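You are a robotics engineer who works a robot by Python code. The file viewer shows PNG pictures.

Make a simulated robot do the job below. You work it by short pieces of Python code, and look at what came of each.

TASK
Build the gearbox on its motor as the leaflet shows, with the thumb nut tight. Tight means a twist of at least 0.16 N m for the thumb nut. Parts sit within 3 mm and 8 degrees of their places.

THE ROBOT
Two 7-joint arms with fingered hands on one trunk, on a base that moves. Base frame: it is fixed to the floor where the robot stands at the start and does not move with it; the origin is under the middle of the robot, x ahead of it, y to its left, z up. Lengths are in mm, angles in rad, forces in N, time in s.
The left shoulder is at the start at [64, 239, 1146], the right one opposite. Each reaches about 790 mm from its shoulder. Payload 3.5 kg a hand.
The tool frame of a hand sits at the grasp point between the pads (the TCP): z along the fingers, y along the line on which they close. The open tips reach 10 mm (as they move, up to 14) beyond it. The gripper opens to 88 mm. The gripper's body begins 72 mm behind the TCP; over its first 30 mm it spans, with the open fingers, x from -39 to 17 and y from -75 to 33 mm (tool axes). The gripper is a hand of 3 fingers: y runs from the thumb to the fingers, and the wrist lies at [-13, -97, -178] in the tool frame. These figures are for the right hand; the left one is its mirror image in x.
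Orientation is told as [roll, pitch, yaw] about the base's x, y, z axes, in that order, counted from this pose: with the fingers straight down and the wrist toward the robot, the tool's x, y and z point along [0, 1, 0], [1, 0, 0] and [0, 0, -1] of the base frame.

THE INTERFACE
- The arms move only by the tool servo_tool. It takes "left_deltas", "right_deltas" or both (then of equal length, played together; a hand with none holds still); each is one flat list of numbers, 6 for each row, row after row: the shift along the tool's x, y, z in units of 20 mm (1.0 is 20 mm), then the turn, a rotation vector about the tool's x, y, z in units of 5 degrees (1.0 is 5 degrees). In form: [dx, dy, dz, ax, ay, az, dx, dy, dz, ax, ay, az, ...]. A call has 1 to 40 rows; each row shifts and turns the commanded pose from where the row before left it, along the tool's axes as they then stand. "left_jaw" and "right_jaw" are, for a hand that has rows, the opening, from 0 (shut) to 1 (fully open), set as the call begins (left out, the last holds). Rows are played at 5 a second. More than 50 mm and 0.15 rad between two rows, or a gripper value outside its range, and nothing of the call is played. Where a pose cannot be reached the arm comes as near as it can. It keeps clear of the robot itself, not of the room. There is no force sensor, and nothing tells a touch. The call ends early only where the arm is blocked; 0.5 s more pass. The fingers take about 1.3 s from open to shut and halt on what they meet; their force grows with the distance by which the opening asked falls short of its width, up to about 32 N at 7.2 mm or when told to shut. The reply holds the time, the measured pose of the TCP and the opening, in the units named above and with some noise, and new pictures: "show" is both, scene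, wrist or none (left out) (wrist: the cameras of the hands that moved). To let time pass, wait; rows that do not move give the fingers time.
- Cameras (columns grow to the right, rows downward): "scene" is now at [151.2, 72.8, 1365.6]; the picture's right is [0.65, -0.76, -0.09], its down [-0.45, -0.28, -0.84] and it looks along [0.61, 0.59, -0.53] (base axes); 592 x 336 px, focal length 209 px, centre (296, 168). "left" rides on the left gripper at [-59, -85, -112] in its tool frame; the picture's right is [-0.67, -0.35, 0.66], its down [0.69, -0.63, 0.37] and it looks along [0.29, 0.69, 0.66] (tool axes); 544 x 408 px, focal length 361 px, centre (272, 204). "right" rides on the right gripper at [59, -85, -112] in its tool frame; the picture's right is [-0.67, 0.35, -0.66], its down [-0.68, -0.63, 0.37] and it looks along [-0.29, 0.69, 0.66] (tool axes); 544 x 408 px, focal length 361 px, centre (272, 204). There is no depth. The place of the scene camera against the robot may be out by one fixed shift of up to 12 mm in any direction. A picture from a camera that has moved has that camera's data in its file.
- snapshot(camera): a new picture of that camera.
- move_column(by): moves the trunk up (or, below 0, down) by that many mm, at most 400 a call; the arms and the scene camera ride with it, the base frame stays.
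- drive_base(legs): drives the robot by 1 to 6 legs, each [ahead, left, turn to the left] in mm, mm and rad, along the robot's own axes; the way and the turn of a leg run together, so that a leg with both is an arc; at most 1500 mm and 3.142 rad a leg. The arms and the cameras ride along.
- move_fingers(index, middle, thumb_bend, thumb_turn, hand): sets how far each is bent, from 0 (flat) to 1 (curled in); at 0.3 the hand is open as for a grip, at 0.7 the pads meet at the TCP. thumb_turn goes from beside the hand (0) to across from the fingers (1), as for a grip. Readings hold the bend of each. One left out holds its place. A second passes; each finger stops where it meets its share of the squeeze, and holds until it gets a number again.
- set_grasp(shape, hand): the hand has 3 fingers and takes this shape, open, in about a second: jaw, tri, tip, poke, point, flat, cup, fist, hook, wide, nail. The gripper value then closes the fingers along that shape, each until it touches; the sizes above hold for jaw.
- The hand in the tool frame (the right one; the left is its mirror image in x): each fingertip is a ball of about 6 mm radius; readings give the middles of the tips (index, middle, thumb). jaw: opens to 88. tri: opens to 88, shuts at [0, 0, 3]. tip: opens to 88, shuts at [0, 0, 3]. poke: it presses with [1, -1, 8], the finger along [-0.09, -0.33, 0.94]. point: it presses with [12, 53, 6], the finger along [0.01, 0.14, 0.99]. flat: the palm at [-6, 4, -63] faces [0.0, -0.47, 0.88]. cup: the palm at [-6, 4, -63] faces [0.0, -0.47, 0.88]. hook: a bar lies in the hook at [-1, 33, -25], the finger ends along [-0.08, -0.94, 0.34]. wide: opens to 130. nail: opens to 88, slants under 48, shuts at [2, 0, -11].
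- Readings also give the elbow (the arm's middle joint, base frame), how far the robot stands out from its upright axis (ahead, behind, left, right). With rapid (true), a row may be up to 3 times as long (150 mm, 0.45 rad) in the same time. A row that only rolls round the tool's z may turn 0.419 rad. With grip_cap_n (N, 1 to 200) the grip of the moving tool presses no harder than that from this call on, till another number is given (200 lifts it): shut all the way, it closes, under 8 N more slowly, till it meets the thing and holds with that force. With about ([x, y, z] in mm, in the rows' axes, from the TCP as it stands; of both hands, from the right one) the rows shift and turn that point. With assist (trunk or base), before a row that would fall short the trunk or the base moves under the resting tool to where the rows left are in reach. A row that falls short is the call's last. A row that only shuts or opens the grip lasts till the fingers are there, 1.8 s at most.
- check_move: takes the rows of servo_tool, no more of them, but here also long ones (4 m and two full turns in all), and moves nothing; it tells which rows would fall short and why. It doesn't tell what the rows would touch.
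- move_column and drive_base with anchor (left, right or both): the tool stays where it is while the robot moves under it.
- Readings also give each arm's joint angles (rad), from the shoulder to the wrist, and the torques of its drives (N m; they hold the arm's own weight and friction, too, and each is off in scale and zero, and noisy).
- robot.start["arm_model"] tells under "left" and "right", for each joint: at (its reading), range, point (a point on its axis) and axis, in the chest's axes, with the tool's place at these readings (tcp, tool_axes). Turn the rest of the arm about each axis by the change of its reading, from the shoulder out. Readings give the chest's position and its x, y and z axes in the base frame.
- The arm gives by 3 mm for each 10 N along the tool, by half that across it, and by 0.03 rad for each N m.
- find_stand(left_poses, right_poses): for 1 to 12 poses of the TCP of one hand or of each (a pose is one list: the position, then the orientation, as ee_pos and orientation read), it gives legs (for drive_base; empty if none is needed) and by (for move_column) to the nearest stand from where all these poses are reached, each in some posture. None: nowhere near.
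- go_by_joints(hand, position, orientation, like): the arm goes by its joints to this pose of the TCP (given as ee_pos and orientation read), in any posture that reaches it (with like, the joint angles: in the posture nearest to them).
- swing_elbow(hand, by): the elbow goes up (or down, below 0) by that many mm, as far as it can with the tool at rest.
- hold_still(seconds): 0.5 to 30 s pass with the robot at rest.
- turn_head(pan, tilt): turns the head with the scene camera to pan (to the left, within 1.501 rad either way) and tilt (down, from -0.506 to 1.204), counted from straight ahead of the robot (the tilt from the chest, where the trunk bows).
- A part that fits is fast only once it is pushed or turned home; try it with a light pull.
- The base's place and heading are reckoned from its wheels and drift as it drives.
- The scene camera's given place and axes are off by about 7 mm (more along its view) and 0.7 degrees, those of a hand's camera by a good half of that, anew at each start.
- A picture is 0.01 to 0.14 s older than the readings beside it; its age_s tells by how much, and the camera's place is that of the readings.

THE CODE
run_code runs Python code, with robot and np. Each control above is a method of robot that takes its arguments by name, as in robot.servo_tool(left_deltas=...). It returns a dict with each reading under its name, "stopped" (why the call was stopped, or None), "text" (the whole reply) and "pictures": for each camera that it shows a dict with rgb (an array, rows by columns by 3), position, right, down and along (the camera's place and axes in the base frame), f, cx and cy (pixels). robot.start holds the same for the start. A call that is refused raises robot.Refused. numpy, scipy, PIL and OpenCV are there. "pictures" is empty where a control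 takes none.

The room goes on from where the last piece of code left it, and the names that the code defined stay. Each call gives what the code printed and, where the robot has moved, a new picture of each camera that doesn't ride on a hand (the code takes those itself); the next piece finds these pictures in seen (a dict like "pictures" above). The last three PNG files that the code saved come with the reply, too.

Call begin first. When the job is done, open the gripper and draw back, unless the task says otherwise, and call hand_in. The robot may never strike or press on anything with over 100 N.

Request:
begin()

```text
The code runs in /workdir/runs/start0.
t: 0.0
left_ee_pos: [386.6, 281.5, 1053.3]
left_orientation: [-0.003, 0.002, -0.001]
left_gripper_width: 87.9
left_shape: jaw
left_bend: [0.3, 0.3, 0.3, 0.97]
left_fingertips: [[-5.2, 49.1, 1.6], [9.1, 50.4, 3.1], [0.3, -50.8, 0.9]]
left_joint angles: [0.641, 1.686, -0.133, 2.484, 1.84, -1.635, 1.607]
left_joint torques: [6.46, 10.54, 3.54, -1.34, -0.41, 0.03, 0.14]
left_elbow: [130.4, 528.8, 1196.2]
right_ee_pos: [517.3, -98.2, 1072.1]
right_orientation: [-0.001, 0.001, 0.001]
right_gripper_width: 87.6
right_shape: jaw
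right_bend: [0.3, 0.3, 0.3, 0.97]
right_fingertips: [[3.9, 48.8, 1.9], [-8.9, 50.4, 2.7], [0.6, -50.0, 1.7]]
right_joint angles: [2.093, 1.037, -1.653, 1.962, -2.217, 1.424, -2.093]
right_joint torques: [11.28, 2.66, 4.88, -1.69, -0.3, -0.1, -0.04]
right_elbow: [306.9, -370.9, 1304.1]
trunk travel left (down, up): [-225.0, 230.0]
robot x, y, heading: [1.1, 1.4, -0.004]
stands out: [582.0, 259.0, 597.0, 437.0]
chest position: [16.1, 1.2, 1147.7]
chest axes: [[0.9898, -0.0001, -0.1424], [0.0, 1.0, -0.0008], [0.1424, 0.0008, 0.9898]]
head pan, tilt: [0.71, 0.45]
at 0 s; pictures: scene
```

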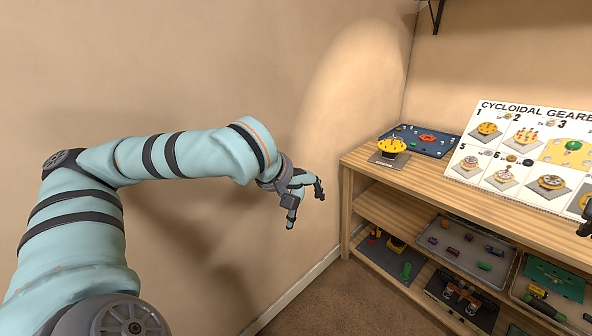

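```python
from PIL import Image
import cv2, json
def save(p,name,s=2):
    im=Image.fromarray(p['rgb'].astype(np.uint8))
    if s!=1: im=im.resize((int(im.width*s),int(im.height*s)),Image.LANCZOS)
    im.save(name)
print(robot.start.keys())
print(robot.start['arm_model'])
r=robot.turn_head(pan=0.1,tilt=0.45)
print(r['text'])
save(r['pictures']['scene'],'a.png',2.5)
p=r['pictures']['scene']; print({k:v for k,v in p.items() if k!='rgb'})
```

```text
dict_keys(['stopped', 'text', 't', 'left_ee_pos', 'left_orientation', 'left_gripper_width', 'left_shape', 'left_bend', 'left_fingertips', 'left_joint angles', 'left_joint torques', 'left_elbow', 'right_ee_pos', 'right_orientation', 'right_gripper_width', 'right_shape', 'right_bend', 'right_fingertips', 'right_joint angles', 'right_joint torques', 'right_elbow', 'trunk travel left (down, up)', 'robot x, y, heading', 'stands out', 'chest position', 'chest axes', 'head pan, tilt', 'pictures', 'arm_model'])
{'left': {'at': [0.64141, 1.68669, -0.13282, 2.48395, 1.8401, -1.63572, 1.60745], 'range': [[-1.15192, 2.96706], [-0.40143, 2.56563], [-2.56563, 2.56563], [0.03491, 2.51327], [-2.86234, 2.86234], [-2.86234, 2.86234], [-3.00197, 3.00197]], 'point': [[36.7, 172.1, 1.0], [48.6, 238.3, 4.9], [58.5, 327.0, 18.6], [106.6, 529.3, 63.8], [169.2, 462.3, 91.9], [255.9, 291.2, 123.5], [295.0, 291.2, 84.8]], 'axis': [[0.0009, -0.9551, -0.2963], [0.7997, -0.1772, 0.5736], [-0.109, -0.9824, -0.1515], [0.4793, 0.0816, -0.8739], [-0.4461, 0.8801, -0.1625], [-0.9644, 0.0311, -0.2625], [-0.7102, -0.0011, 0.704]], 'slides': [False, False, False, False, False, False, False], 'tcp': [377.3, 278.7, -38.6], 'tool_axes': [[-0.0009, 1.0, 0.0006], [0.9897, 0.0008, 0.1435], [0.1435, 0.0007, -0.9896]]}, 'right': {'at': [2.09213, 1.03742, -1.65248, 1.96123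, -2.21622, 1.42367, -2.09195], 'range': [[-1.15192, 2.96706], [-0.40143, 2.56563], [-2.56563, 2.56563], [0.03491, 2.51327], [-2.86234, 2.86234], [-2.86234, 2.86234], [-3.00197, 3.00197]], 'point': [[36.7, -174.0, 0.7], [53.9, -232.5, 29.2], [111.8, -280.8, 79.1], [264.8, -370.7, 196.5], [319.0, -291.5, 195.5], [383.4, -111.4, 161.0], [422.4, -111.4, 122.3]], 'axis': [[-0.0007, -0.9556, 0.2947], [0.5003, -0.2555, -0.8273], [0.6405, -0.5337, 0.5522], [-0.4511, 0.3205, 0.833], [0.3311, 0.9268, -0.1773], [-0.1727, 0.4321, -0.8851], [0.7105, 0.0001, -0.7037]], 'slides': [False, False, False, False, False, False, False], 'tcp': [504.8, -98.6, -1.0], 'tool_axes': [[0.0007, 1.0, 0.0009], [0.9896, -0.0008, 0.144], [0.144, 0.0008, -0.9896]]}}
t: 1.4
left_ee_pos: [386.4, 281.3, 1053.2]
left_orientation: [-0.003, 0.003, 0.001]
left_gripper_width: 87.9
left_shape: jaw
left_bend: [0.3, 0.3, 0.3, 0.97]
left_fingertips: [[-5.2, 49.1, 1.6], [9.1, 50.4, 3.1], [0.3, -50.8, 0.9]]
left_joint angles: [0.644, 1.686, -0.134, 2.484, 1.841, -1.635, 1.609]
left_joint torques: [6.82, 10.17, 3.9, -1.11, -0.37, 0.02, 0.12]
left_elbow: [130.4, 528.8, 1196.2]
right_ee_pos: [517.5, -98.3, 1072.3]
right_orientation: [-0.001, 0.001, -0.001]
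right_gripper_width: 87.6
right_shape: jaw
right_bend: [0.3, 0.3, 0.3, 0.97]
right_fingertips: [[3.9, 48.8, 1.9], [-8.9, 50.4, 2.7], [0.6, -50.0, 1.7]]
right_joint angles: [2.093, 1.037, -1.653, 1.96, -2.215, 1.424, -2.094]
right_joint torques: [11.49, 2.24, 5.19, -1.85, -0.32, -0.07, -0.1]
right_elbow: [302.7, -368.6, 1307.3]
trunk travel left (down, up): [-225.0, 230.0]
robot x, y, heading: [1.1, 1.4, -0.004]
stands out: [582.0, 259.0, 597.0, 437.0]
chest position: [16.2, 1.2, 1147.7]
chest axes: [[0.9898, -0.0001, -0.1425], [0.0, 1.0, -0.0008], [0.1425, 0.0008, 0.9898]]
head pan, tilt: [0.101, 0.45]
{'position': array([ 177. ,   12.1, 1362. ]), 'right': array([ 0.0993, -0.995 , -0.0135]), 'down': array([-0.5565, -0.0443, -0.8297]), 'along': array([ 0.8249,  0.0899, -0.5581]), 'f': 209.0, 'cx': 296.0, 'cy': 168.0, 'age_s': 0.053}
at 1 s; pictures: scene, a.png
```

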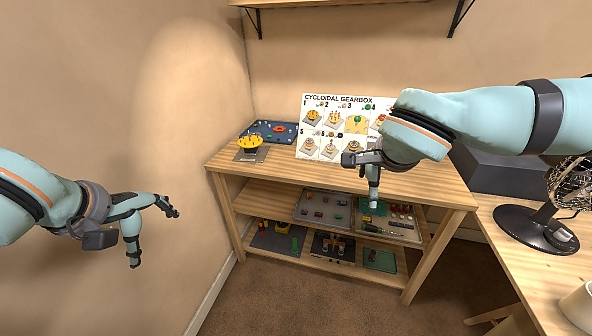

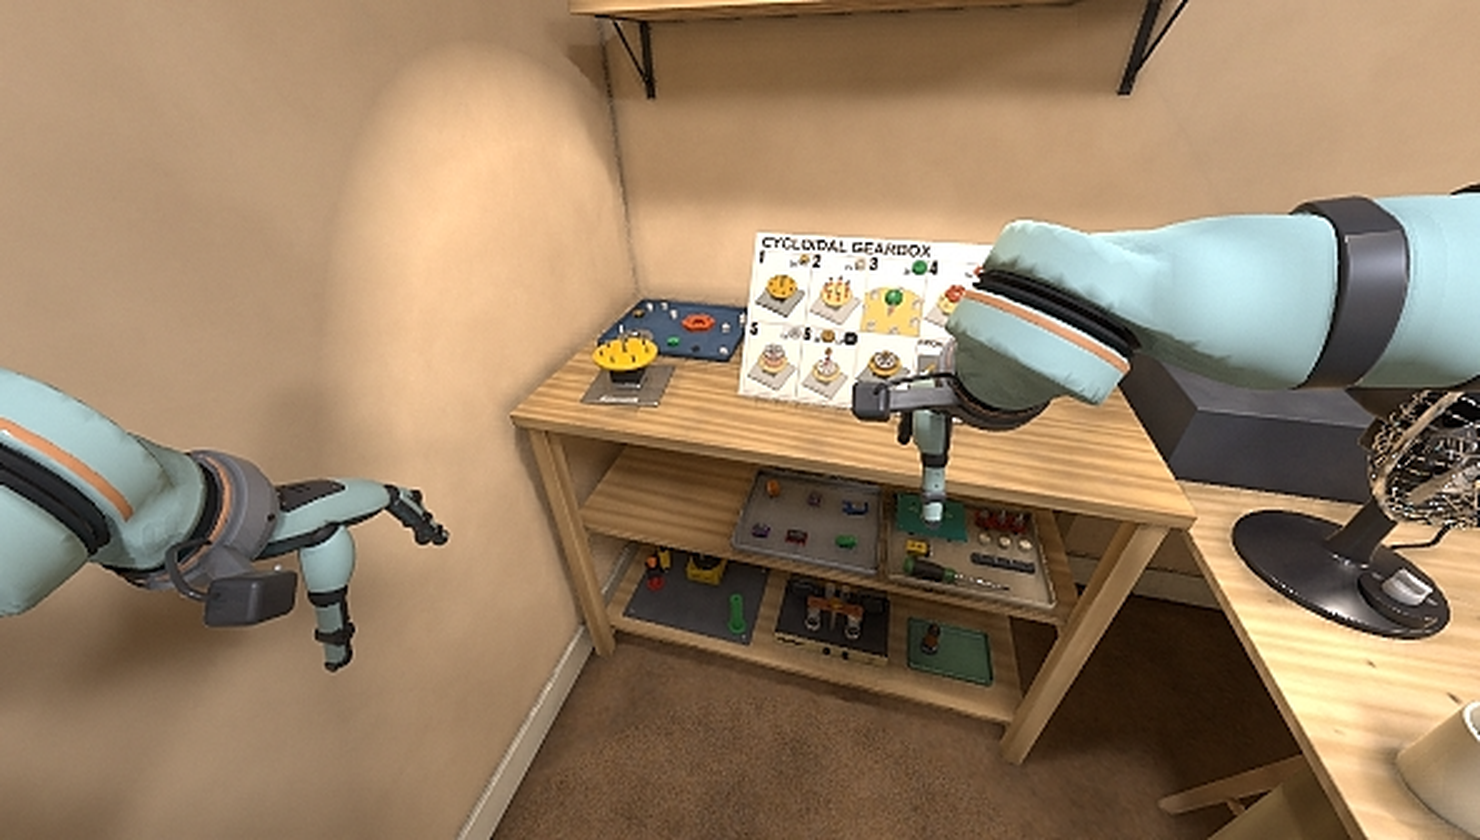

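```python
S0=r['pictures']['scene']
pl=robot.snapshot(camera='left'); pr=robot.snapshot(camera='right')
print(pl.keys())
a=pl['pictures']['left']; b=pr['pictures']['right']
for p in (a,b): print({k:v for k,v in p.items() if k!='rgb'})
Image.fromarray(np.hstack([a['rgb'],b['rgb']])).save('a.png')
r=robot.turn_head(pan=-0.8,tilt=0.6); S1=r['pictures']['scene']; save(S1,'b.png',2)
r=robot.turn_head(pan=0.2,tilt=1.0); S2=r['pictures']['scene']; save(S2,'c.png',2)
```

```text
dict_keys(['stopped', 'text', 'taken', 'pictures'])
{'position': array([ 301.2,  222.3, 1166.4]), 'right': array([-0.3493, -0.6712, -0.6539]), 'down': array([-0.6307,  0.6845, -0.3656]), 'along': array([ 0.693 ,  0.2848, -0.6623]), 'f': 361.2, 'cx': 272.0, 'cy': 204.0, 'age_s': 0.04}
{'position': array([ 433.5,  -38.5, 1184.4]), 'right': array([ 0.3488, -0.6693,  0.656 ]), 'down': array([-0.6311, -0.6853, -0.3635]), 'along': array([ 0.6928, -0.2872, -0.6614]), 'f': 361.2, 'cx': 272.0, 'cy': 204.0, 'age_s': 0.038}
at 5 s; pictures: scene, a.png, b.png, c.png
```

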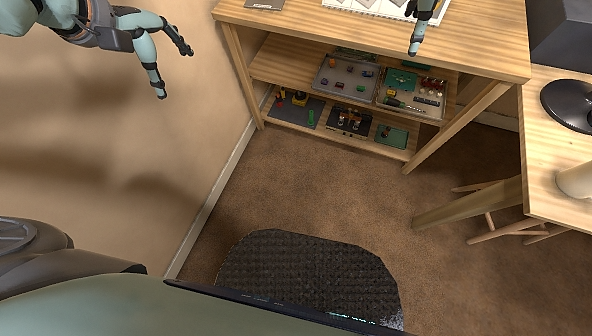

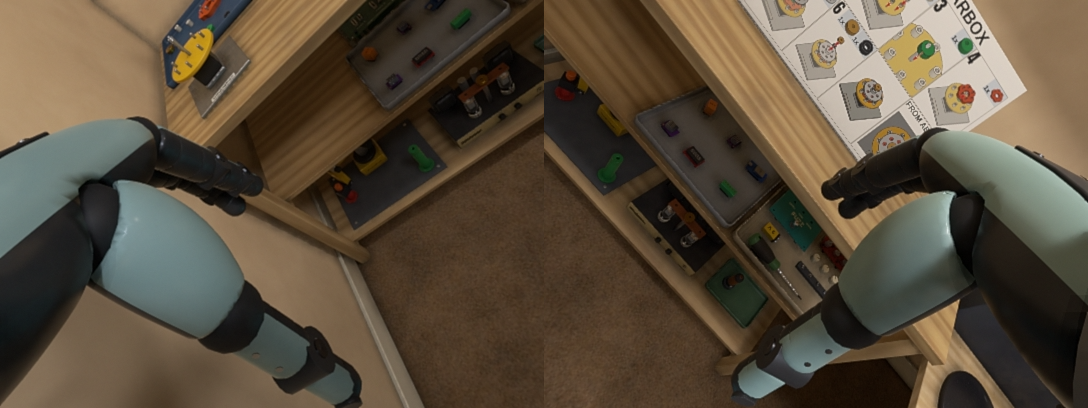

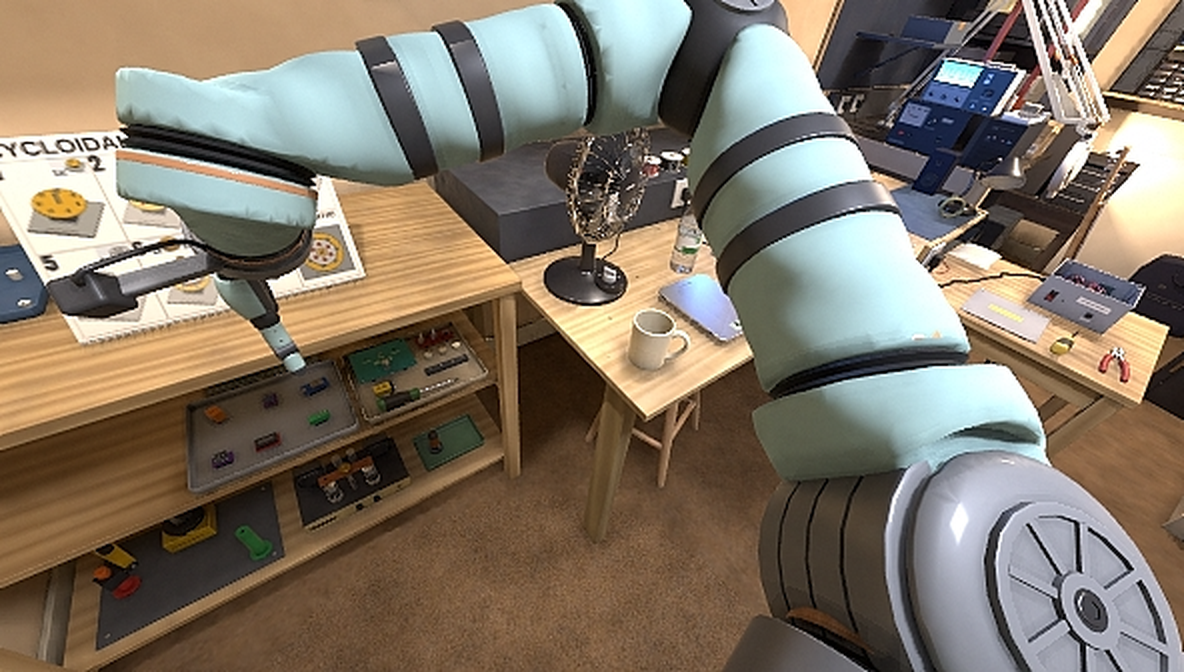

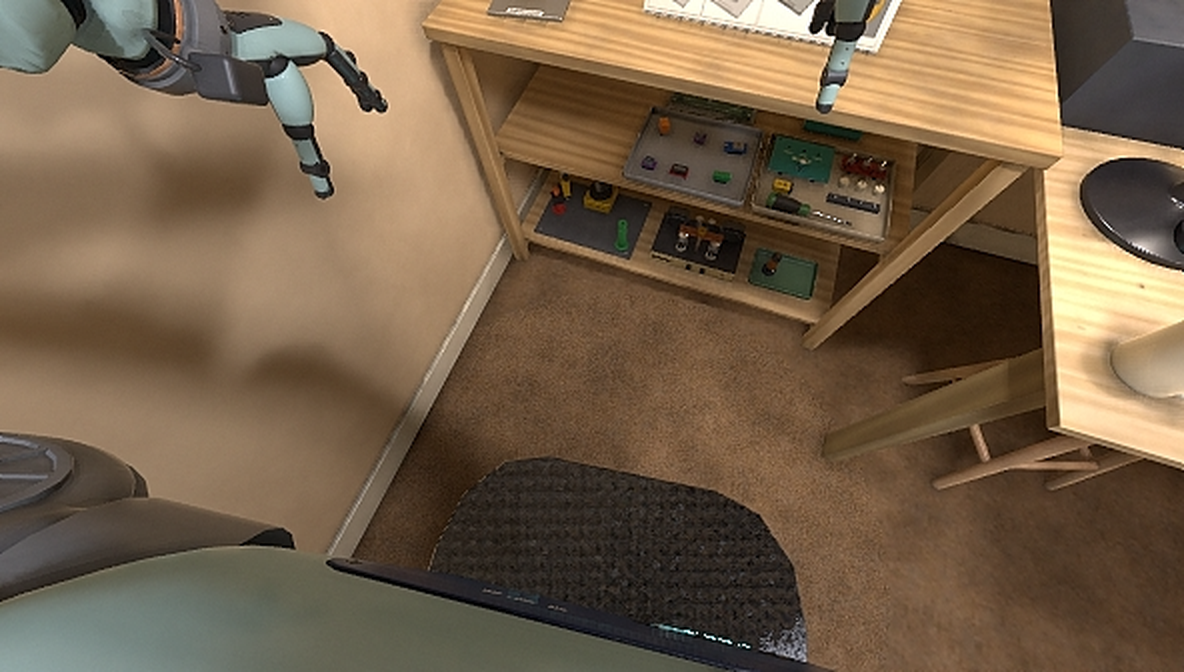

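```python
def ray(p,u,v):
    d=p['along']+p['right']*(u-p['cx'])/p['f']+p['down']*(v-p['cy'])/p['f']
    return np.array(p['position'],float),d/np.linalg.norm(d)
def onz(p,u,v,z):
    o,d=ray(p,u,v); return o+d*(z-o[2])/d[2]
def proj(p,X):
    d=np.array(X,float)-p['position']; z=d@p['along']
    return np.stack([p['cx']+p['f']*(d@p['right'])/z, p['cy']+p['f']*(d@p['down'])/z],-1)
def tri(obs):
    A=np.zeros((3,3));b=np.zeros(3)
    for p,u,v in obs:
        o,d=ray(p,u,v); M=np.eye(3)-np.outer(d,d); A+=M;b+=M@o
    X=np.linalg.solve(A,b)
    return X,[np.round(proj(p,X)-[u,v],1) for p,u,v in obs]
np.set_printoptions(precision=3,suppress=True,linewidth=150)
for n,(u,v) in dict(legL=(521,260),legR=(808,348),wall1=(512,255),wall2=(352,555),deskleg=(826,460)).items():
    print(n,onz(S2,u/2,v/2,0))
for n,(u,v) in dict(base1=(540,458),base2=(715,492),b3=(430,570),b4=(805,620)).items():
    print(n,onz(S2,u/2,v/2,250))
# motor: scene S0 (626,354)/2.5 ; left (193,56)
print(tri([(S0,626/2.5,354/2.5),(a,193,56)]))
for z in (750,800,850,900):
    print(z,onz(S0,512/2.5,413/2.5,z),onz(S0,1194/2.5,515/2.5,z),onz(S2,424/2,26/2,z),onz(S2,1061/2,155/2,z), onz(S0,637/2.5,293/2.5,z))
```

```text
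legL [982.324 499.057   0.   ]
legR [ 812.599 -550.466    0.   ]
wall1 [998.301 539.207   0.   ]
wall2 [-71.88  704.136   0.   ]
deskleg [ 450.792 -598.851    0.   ]
base1 [260.97  203.148 250.   ]
base2 [ 265.804 -225.007  250.   ]
b3 [-24.155 385.91  250.   ]
b4 [  48.085 -429.705  250.   ]
(array([1105.142,  342.443,  880.394]), [array([0.4, 0.6]), array([-1.7, -0.2])])
750 [1069.421  605.53   750.   ] [ 864.846 -652.571  750.   ] [1081.959  615.348  750.   ] [ 888.999 -664.396  750.   ] [1804.16   525.565  750.   ]
800 [996.511 557.047 800.   ] [ 808.649 -598.268  800.   ] [998.215 562.218 800.   ] [ 822.391 -603.873  800.   ] [1671.222  483.615  800.   ]
850 [923.6   508.565 850.   ] [ 752.453 -543.965  850.   ] [914.471 509.088 850.   ] [ 755.784 -543.349  850.   ] [1538.284  441.665  850.   ]
900 [850.69  460.082 900.   ] [ 696.256 -489.661  900.   ] [830.727 455.957 900.   ] [ 689.177 -482.825  900.   ] [1405.347  399.716  900.   ]
at 5 s; pictures: none, as the robot has not moved
```

```python
from scipy.spatial.transform import Rotation as Rot
R0=np.array([[0,1,0],[1,0,0],[0,0,-1]],float).T
def o2R(o): return Rot.from_euler('xyz',o).as_matrix()@R0
def R2o(R): return Rot.from_matrix(R@R0.T).as_euler('xyz')
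ST={}
def upd(r):
    for k,v in r.items():
        if k not in('pictures','text'): ST[k]=v
    if r.get('stopped'): print('STOPPED:',r['stopped'])
    return r
def pose(h): return np.array(ST[h+'_ee_pos'],float),o2R(ST[h+'_orientation'])
r=upd(robot.drive_base(legs=[[0,0,-0.15],[200,0,0]]))
print(r['text'])
r=upd(robot.turn_head(pan=0.3,tilt=0.5)); S3=r['pictures']['scene']; save(S3,'a.png',2.5)
b=robot.snapshot(camera='right')['pictures']['right']; save(b,'b.png',2)
```

```text
t: 7.4
left_ee_pos: [621.0, 188.5, 1052.6]
left_orientation: [-0.001, 0.005, -0.148]
left_gripper_width: 87.9
left_shape: jaw
left_bend: [0.3, 0.3, 0.3, 0.97]
left_fingertips: [[-5.2, 49.1, 1.6], [9.1, 50.4, 3.1], [0.3, -50.8, 0.9]]
left_joint angles: [0.646, 1.686, -0.136, 2.484, 1.841, -1.637, 1.607]
left_joint torques: [6.5, 10.91, 3.71, -1.23, -0.23, 0.09, 0.14]
left_elbow: [405.4, 475.5, 1194.4]
right_ee_pos: [695.4, -203.7, 1071.1]
right_orientation: [-0.002, 0.004, -0.152]
right_gripper_width: 87.7
right_shape: jaw
right_bend: [0.3, 0.3, 0.3, 0.97]
right_fingertips: [[3.9, 48.8, 1.9], [-8.9, 50.4, 2.7], [0.6, -50.0, 1.7]]
right_joint angles: [2.093, 1.037, -1.653, 1.958, -2.213, 1.424, -2.094]
right_joint torques: [11.75, 2.59, 5.21, -1.79, -0.39, 0.02, -0.06]
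right_elbow: [443.5, -443.0, 1306.8]
trunk travel left (down, up): [-225.0, 230.0]
robot x, y, heading: [194.4, -31.2, -0.151]
stands out: [584.0, 261.0, 597.0, 437.0]
chest position: [212.0, -31.1, 1147.7]
chest axes: [[0.9784, -0.1478, -0.1444], [0.1492, 0.9888, -0.0009], [0.1429, -0.0207, 0.9895]]
head pan, tilt: [0.201, 1.002]
at 9 s; pictures: scene, a.png, b.png
```

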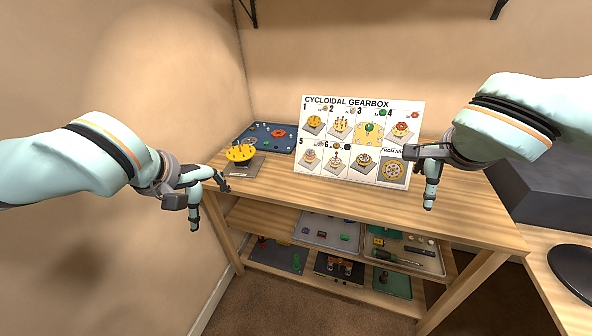

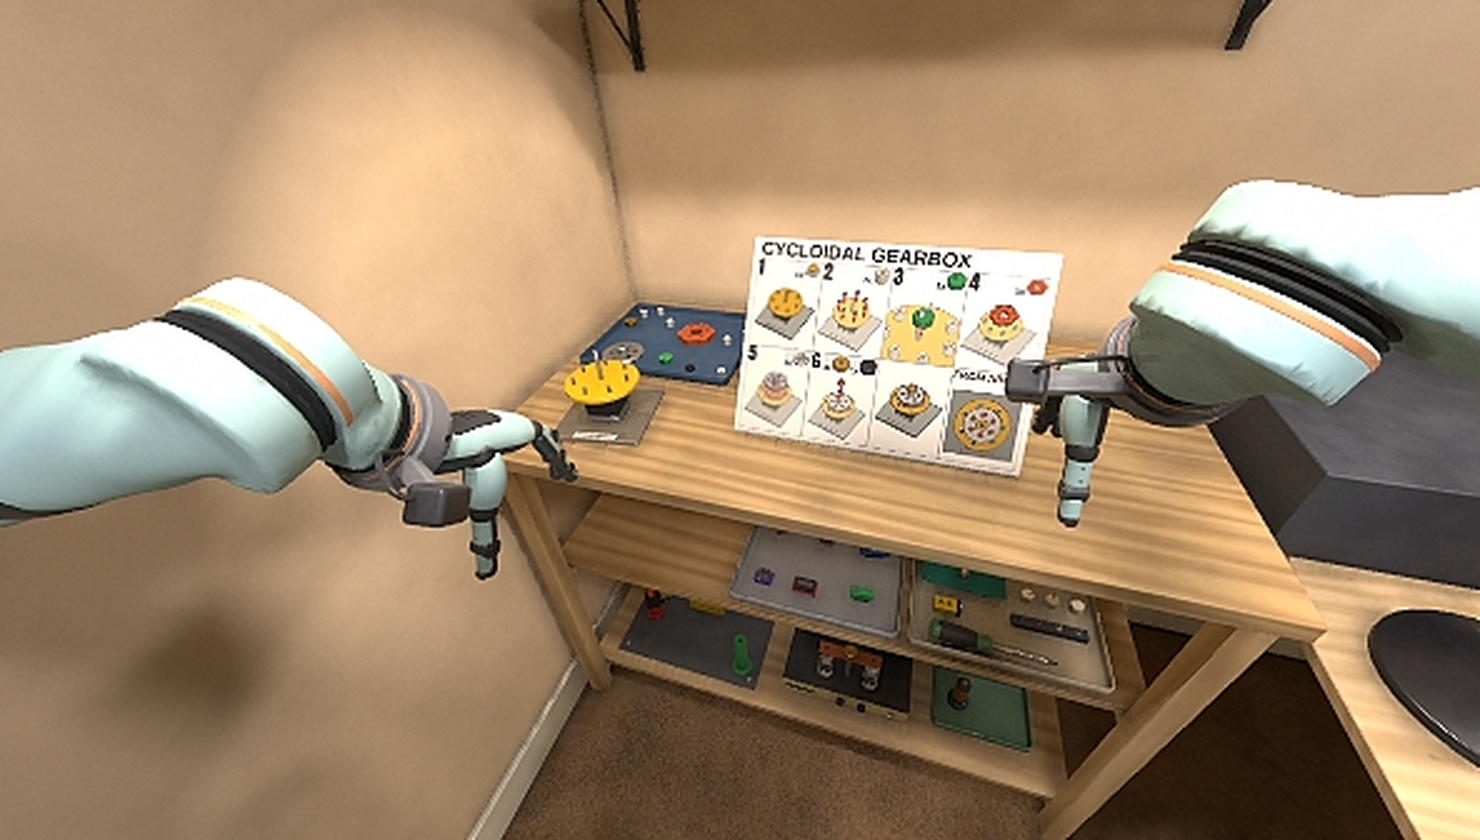

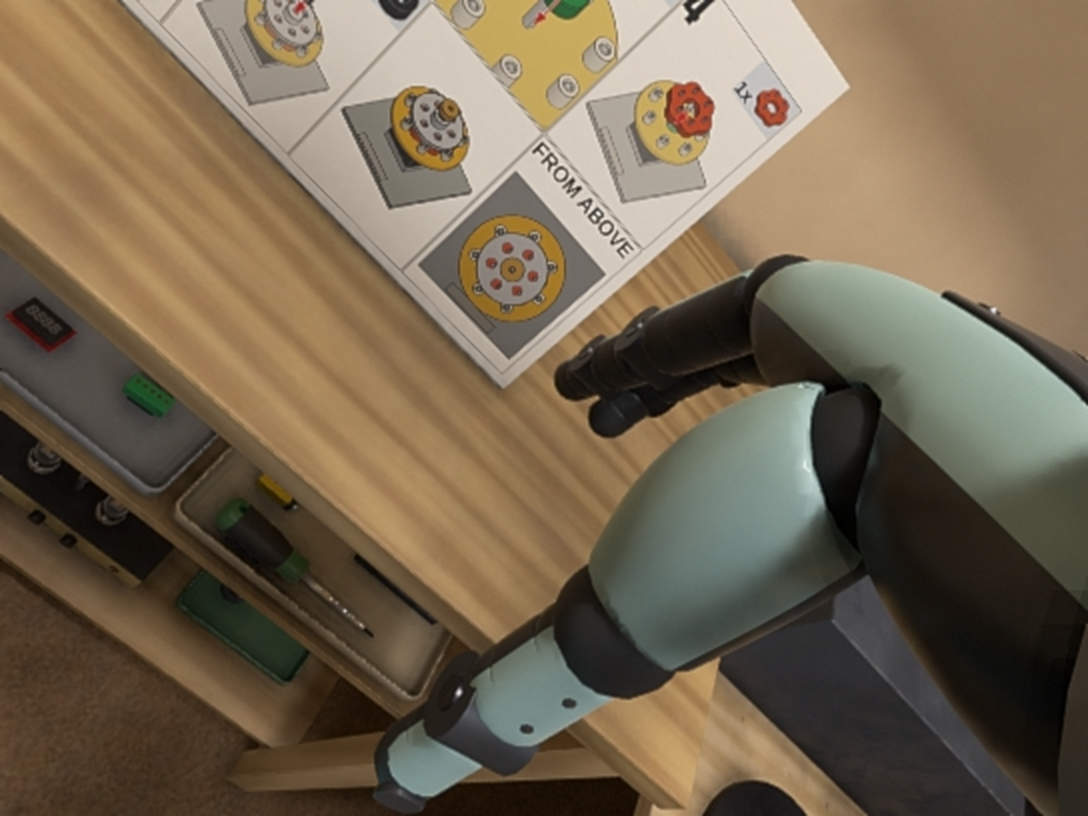

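```python
print(tri([(S3,1018/2.5,476/2.5),(b,505/2,388/2)]))
print(tri([(S3,1064/2.5,253/2.5),(b,849/2,87/2)]))
TH=-0.153
Fv=np.array([np.cos(TH),np.sin(TH),0]); Lv=np.array([-np.sin(TH),np.cos(TH),0]); Zv=np.array([0,0,1.])
RB=np.stack([Fv,Lv,Zv],1)
def toB(X): return np.array(X)@RB
def fromB(x): return RB@np.array(x,float)
for z in (815,830):
  for n,(u,v) in dict(lbl=(735,432),lbr=(1018,476),matFR=(727,384),matBL=(635,303),matBR=(745,311),plateFL=(558,438),plateFR=(636,445),plateBR=(663,390),benchFR=(1326,630),benchBL=(632,295)).items():
    print(n,toB(onz(S3,u/2.5,v/2.5,z)))
CMD={}
def sync(h): CMD[h]=pose(h)
sync('left');sync('right')
def rows_for(p0,Ra,p1,Rb,step=20.,astep=0.1,n=None):
    rv=Rot.from_matrix(Ra.T@Rb).as_rotvec()
    if n is None: n=int(max(1,np.ceil(np.linalg.norm(p1-p0)/step-1e-6),np.ceil(np.linalg.norm(rv)/astep-1e-6)))
    rows=[];R=Ra.copy();dR=Rot.from_rotvec(rv/n).as_matrix()
    for i in range(n):
        rows.append(list(R.T@(p1-p0)/n/20)+list(rv/n/np.radians(5))); R=R@dR
    return rows
def flat(rows): return [float(x) for r in rows for x in r]
def chk(h,p,R):
    rows=rows_for(*CMD[h],np.array(p,float),R,step=45,astep=0.14)
    r=robot.check_move(**{h+'_deltas':flat(rows)}); print(r['text']); return r
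def mv(h,p=None,R=None,step=25.,astep=0.1,jaw=None,show=None,q=False,pad=0,**kw):
    p0,Ra=CMD[h]
    p=p0 if p is None else np.array(p,float); R=Ra if R is None else R
    rows=rows_for(p0,Ra,p,R,step,astep)+[[0]*6]*pad
    while rows:
        a={h+'_deltas':flat(rows[:40])}; rows=rows[40:]
        if jaw is not None: a[h+'_jaw']=jaw
        if show and not rows: a['show']=show
        r=upd(robot.servo_tool(**a,**kw))
        if r['stopped']: break
    CMD[h]=(p,R)
    pm,Rm=pose(h)
    if r['stopped']: sync(h); print(r['text'][:400])
    if not q: print(h,'B',toB(pm).round(1),'err',toB(pm-p).round(1),'rot',np.degrees(toB(Rot.from_matrix(Rm@R.T).as_rotvec())).round(1),'w',ST[h+'_gripper_width'],'elb',toB(ST[h+'_elbow']).round(0))
    return r
def snap(c): 
    p=robot.snapshot(camera=c)['pictures'][c]
    return p
print(toB(pose('right')[0]),toB(pose('left')[0]))
print(toB(b['position']))
```

```text
(array([ 855.653, -256.122,  933.447]), [array([-0.6, -0.1]), array([1.1, 1.2])])
(array([1298.49 , -411.316, 1041.859]), [array([-1.2,  0. ]), array([1.6, 1.9])])
lbl [1027.581  269.815  815.   ]
lbr [1028.864 -168.666  815.   ]
matFR [1167.576  330.437  815.   ]
matBL [1476.702  680.366  815.   ]
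matBR [1489.802  391.013  815.   ]
plateFL [937.754 558.589 815.   ]
plateFR [953.814 419.062 815.   ]
plateBR [1118.718  443.373  815.   ]
benchFR [ 851.989 -454.24   815.   ]
benchBL [1521.783  711.491  815.   ]
lbl [1009.359  263.292  830.   ]
lbr [1010.606 -163.059  830.   ]
matFR [1145.481  322.237  830.   ]
matBL [1446.055  662.485  830.   ]
matBR [1458.793  381.137  830.   ]
plateFL [922.017 544.077 830.   ]
plateFR [937.633 408.409 830.   ]
plateBR [1097.975  432.048  830.   ]
benchFR [ 838.625 -440.732  830.   ]
benchBL [1489.889  692.749  830.   ]
[ 716.861  -95.058 1072.3  ] [ 584.287  281.739 1054.1  ]
[ 632.845  -37.085 1183.9  ]
at 9 s; pictures: none, as the robot has not moved
```

```python
r=upd(robot.drive_base(legs=[[180,0,0]])); sync('left');sync('right')
print(ST['robot x, y, heading'], ST['stands out'])
def RD(yaw=0,pitch=0,roll=0): return RB@o2R(np.radians([roll,pitch,yaw]))
r=mv('right',fromB([900,-20,1060]),RD(0),show='both')
b=r['pictures']['right']; save(b,'b.png',2.5); L1=b
save(r['pictures']['scene'],'a.png',2.5); S4=r['pictures']['scene']
```

```text
[375.9, -56.5, -0.147] [582.0, 264.0, 597.0, 438.0]
right B [ 898.2  -19.3 1059.6] err [-1.8  0.7 -0.4] rot [-0.2 -0.1  0.2] w 87.7 elb [ 714. -301. 1303.]
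at 12 s; pictures: scene, b.png, a.png
```

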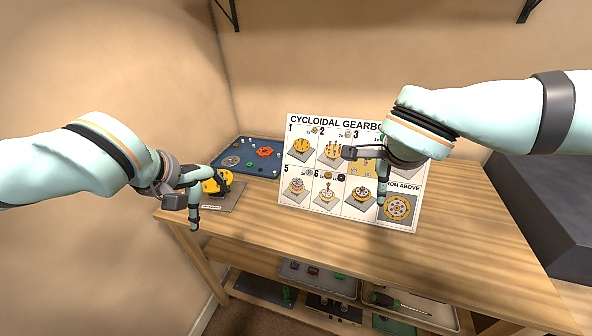

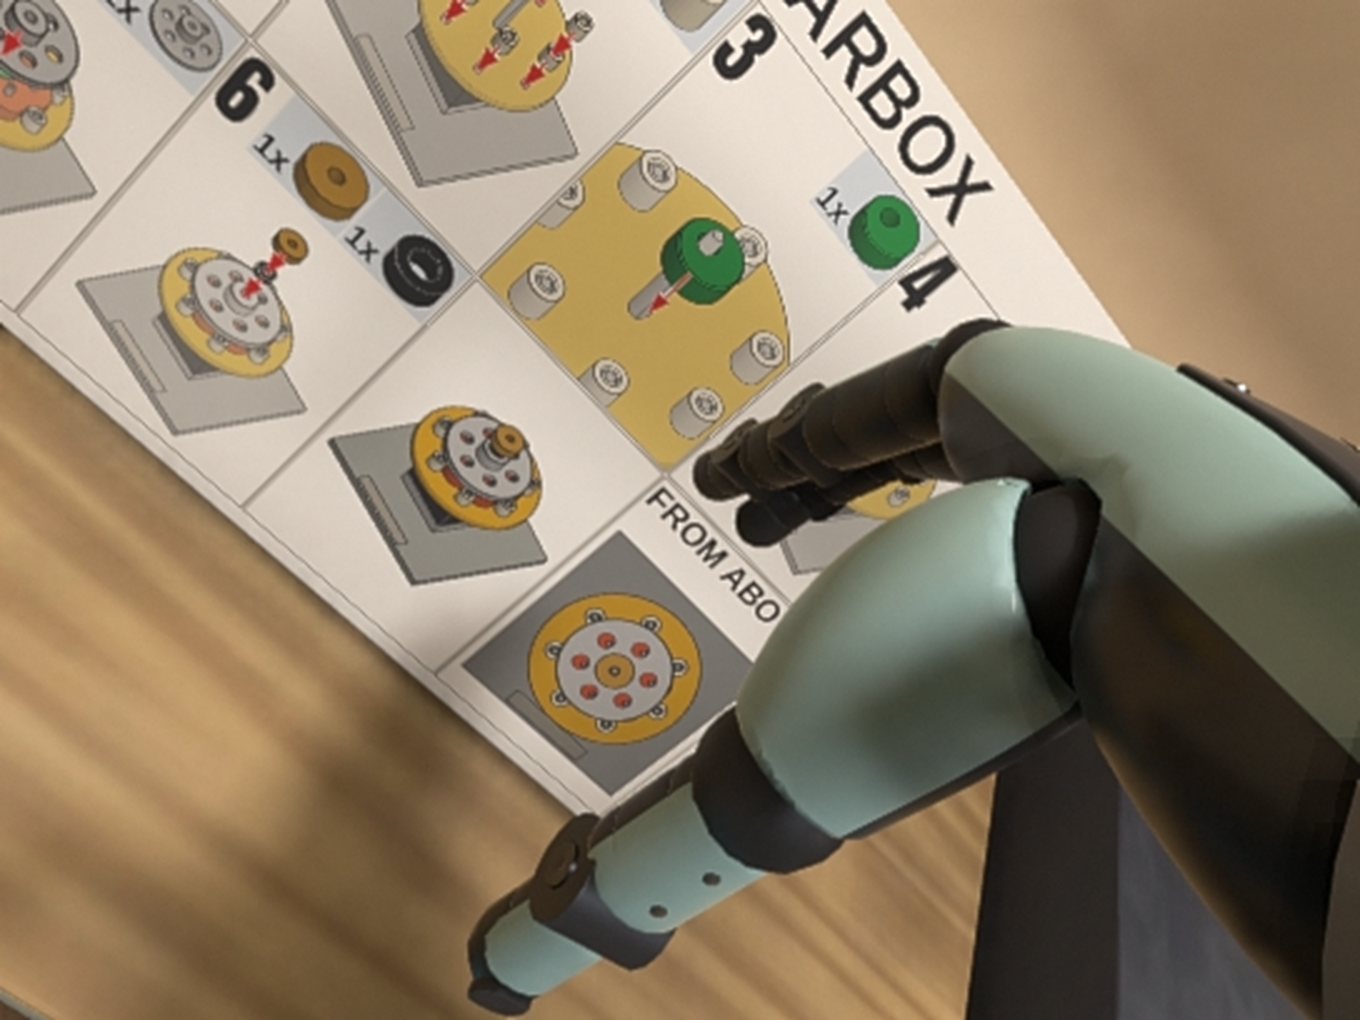

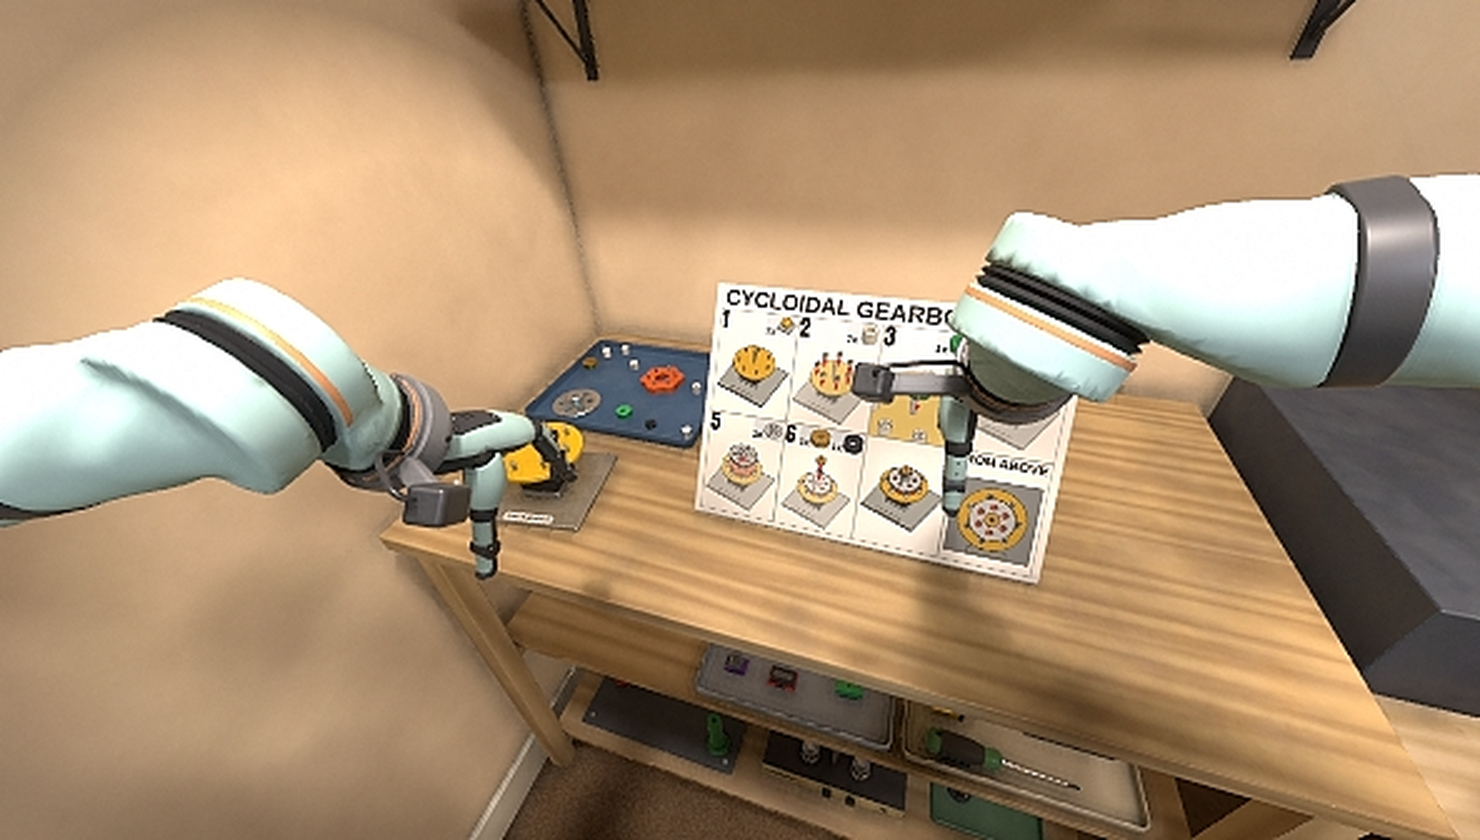

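```python
BL=tri([(S3,735/2.5,432/2.5),(S4,695/2.5,509/2.5),(S0,738/2.5,394/2.5)]);print(toB(BL[0]),BL[1])
BR=tri([(S3,1018/2.5,476/2.5),(S4,1036/2.5,583/2.5)]);print(toB(BR[0]),BR[1])
TL=tri([(S3,755/2.5,237/2.5),(S4,718/2.5,283/2.5),(S0,756/2.5,233/2.5)]);print(toB(TL[0]),TL[1])
X=tri([(S4,992/2.5,521/2.5),(L1,615/2.5,671/2.5),(S3,982/2.5,425/2.5)]);print(toB(X[0]),X[1])
X=tri([(S4,821/2.5,438/2.5),(L1,333/2.5,180/2.5),(S3,841/2.5,364/2.5)]);print(toB(X[0]),X[1])
r=mv('right',fromB([915,70,1070]),RD(22,-8),show='wrist'); L2=r['pictures']['right']; save(L2,'a.png',2.5)
```

```text
[990.861 258.778 849.023] [array([-0.6, -0.8]), array([-0. ,  0.3]), array([0.4, 0.5])]
[ 985.534 -154.123  850.142] [array([-0.4,  0. ]), array([ 0.5, -0. ])]
[1127.284  256.544 1111.905] [array([-0.3, -0.1]), array([-0.3, -0.4]), array([0.4, 0.3])]
[1011.865  -93.697  904.56 ] [array([-1.1,  0.3]), array([8.8, 1.8]), array([-1.6,  0.8])]
[1014.89    99.505  978.15 ] [array([0.5, 1.7]), array([-0.1, -8.7]), array([ 0.5, -0. ])]
right B [ 912.1   67.9 1072.2] err [-2.9 -2.1  2.2] rot [ 0.1 -0.4  0.2] w 87.7 elb [ 727. -263. 1286.]
at 14 s; pictures: scene, a.png
```

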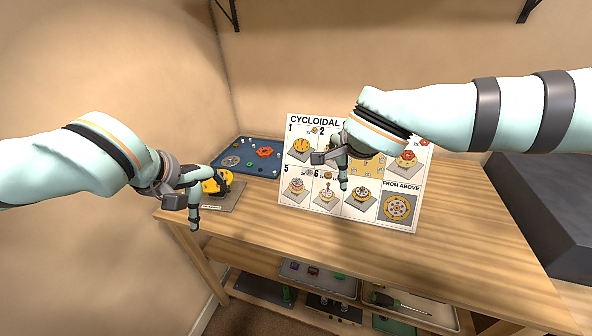

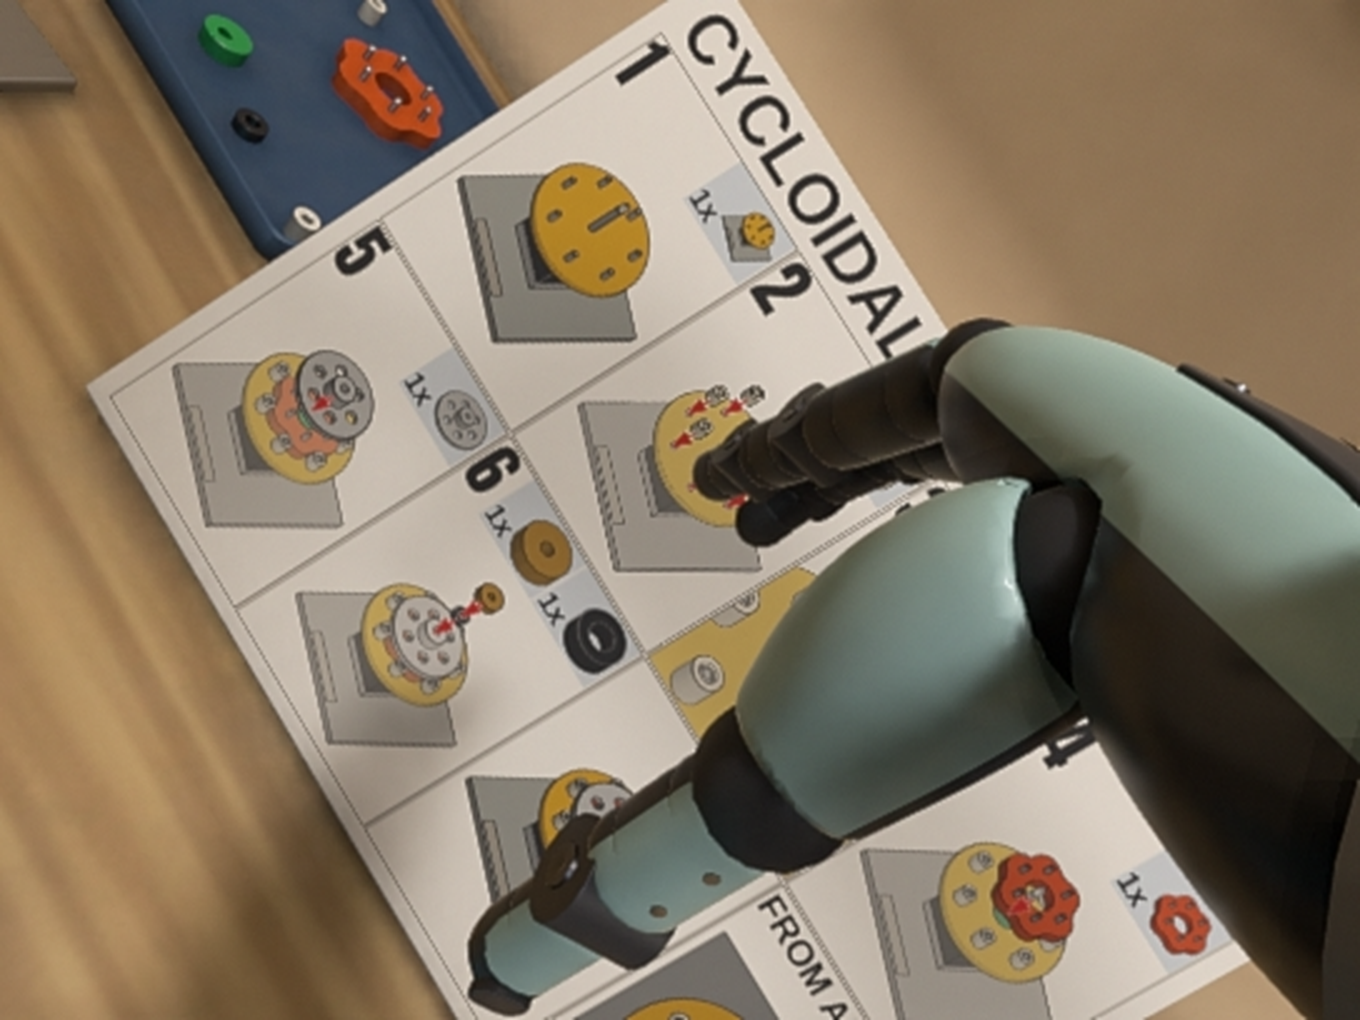

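```python
def rect(p,O,ex,ey,w,h,res):
    # plane origin O (top-left), axes ex (right), ey (down); w,h mm; res px/mm
    xs,ys=np.meshgrid(np.arange(int(w*res))/res,np.arange(int(h*res))/res)
    X=O+xs[...,None]*ex+ys[...,None]*ey
    uv=proj(p,X).astype(np.float32)
    return cv2.remap(p['rgb'],uv[...,0]-0.5,uv[...,1]-0.5,cv2.INTER_CUBIC)
ex=(BR[0]-BL[0]);ex/=np.linalg.norm(ex); ey=BL[0]-TL[0]; ey-=ex*(ey@ex); ey/=np.linalg.norm(ey)
r=mv('right',fromB([950,90,1050]),RD(10,-8)); robot.hold_still(seconds=0.5)
L3=snap('right'); Image.fromarray(rect(L3,TL[0],ex,ey,420,300,3.5)).save('a.png')
r=mv('right',fromB([980,0,1090]),RD(10,-8)); robot.hold_still(seconds=0.5)
L4=snap('right'); Image.fromarray(rect(L4,TL[0],ex,ey,420,300,3.5)).save('b.png')
r=mv('right',fromB([980,-150,1090]),RD(10,-8)); robot.hold_still(seconds=0.5)
L5=snap('right'); Image.fromarray(rect(L5,TL[0],ex,ey,420,300,3.5)).save('c.png')
```

```text
right B [ 949.2   89.3 1050.5] err [-0.8 -0.7  0.5] rot [-0.1 -0.2  0. ] w 87.7 elb [ 735. -210. 1272.]
right B [ 977.8   -0.2 1092. ] err [-2.2 -0.2  2. ] rot [ 0.  -0.2  0.1] w 87.7 elb [ 724. -288. 1290.]
right B [ 978.8 -150.3 1094.2] err [-1.2 -0.3  4.2] rot [-0.1 -0.2  0.1] w 87.7 elb [ 672. -403. 1286.]
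at 20 s; pictures: scene, a.png, b.png, c.png
```

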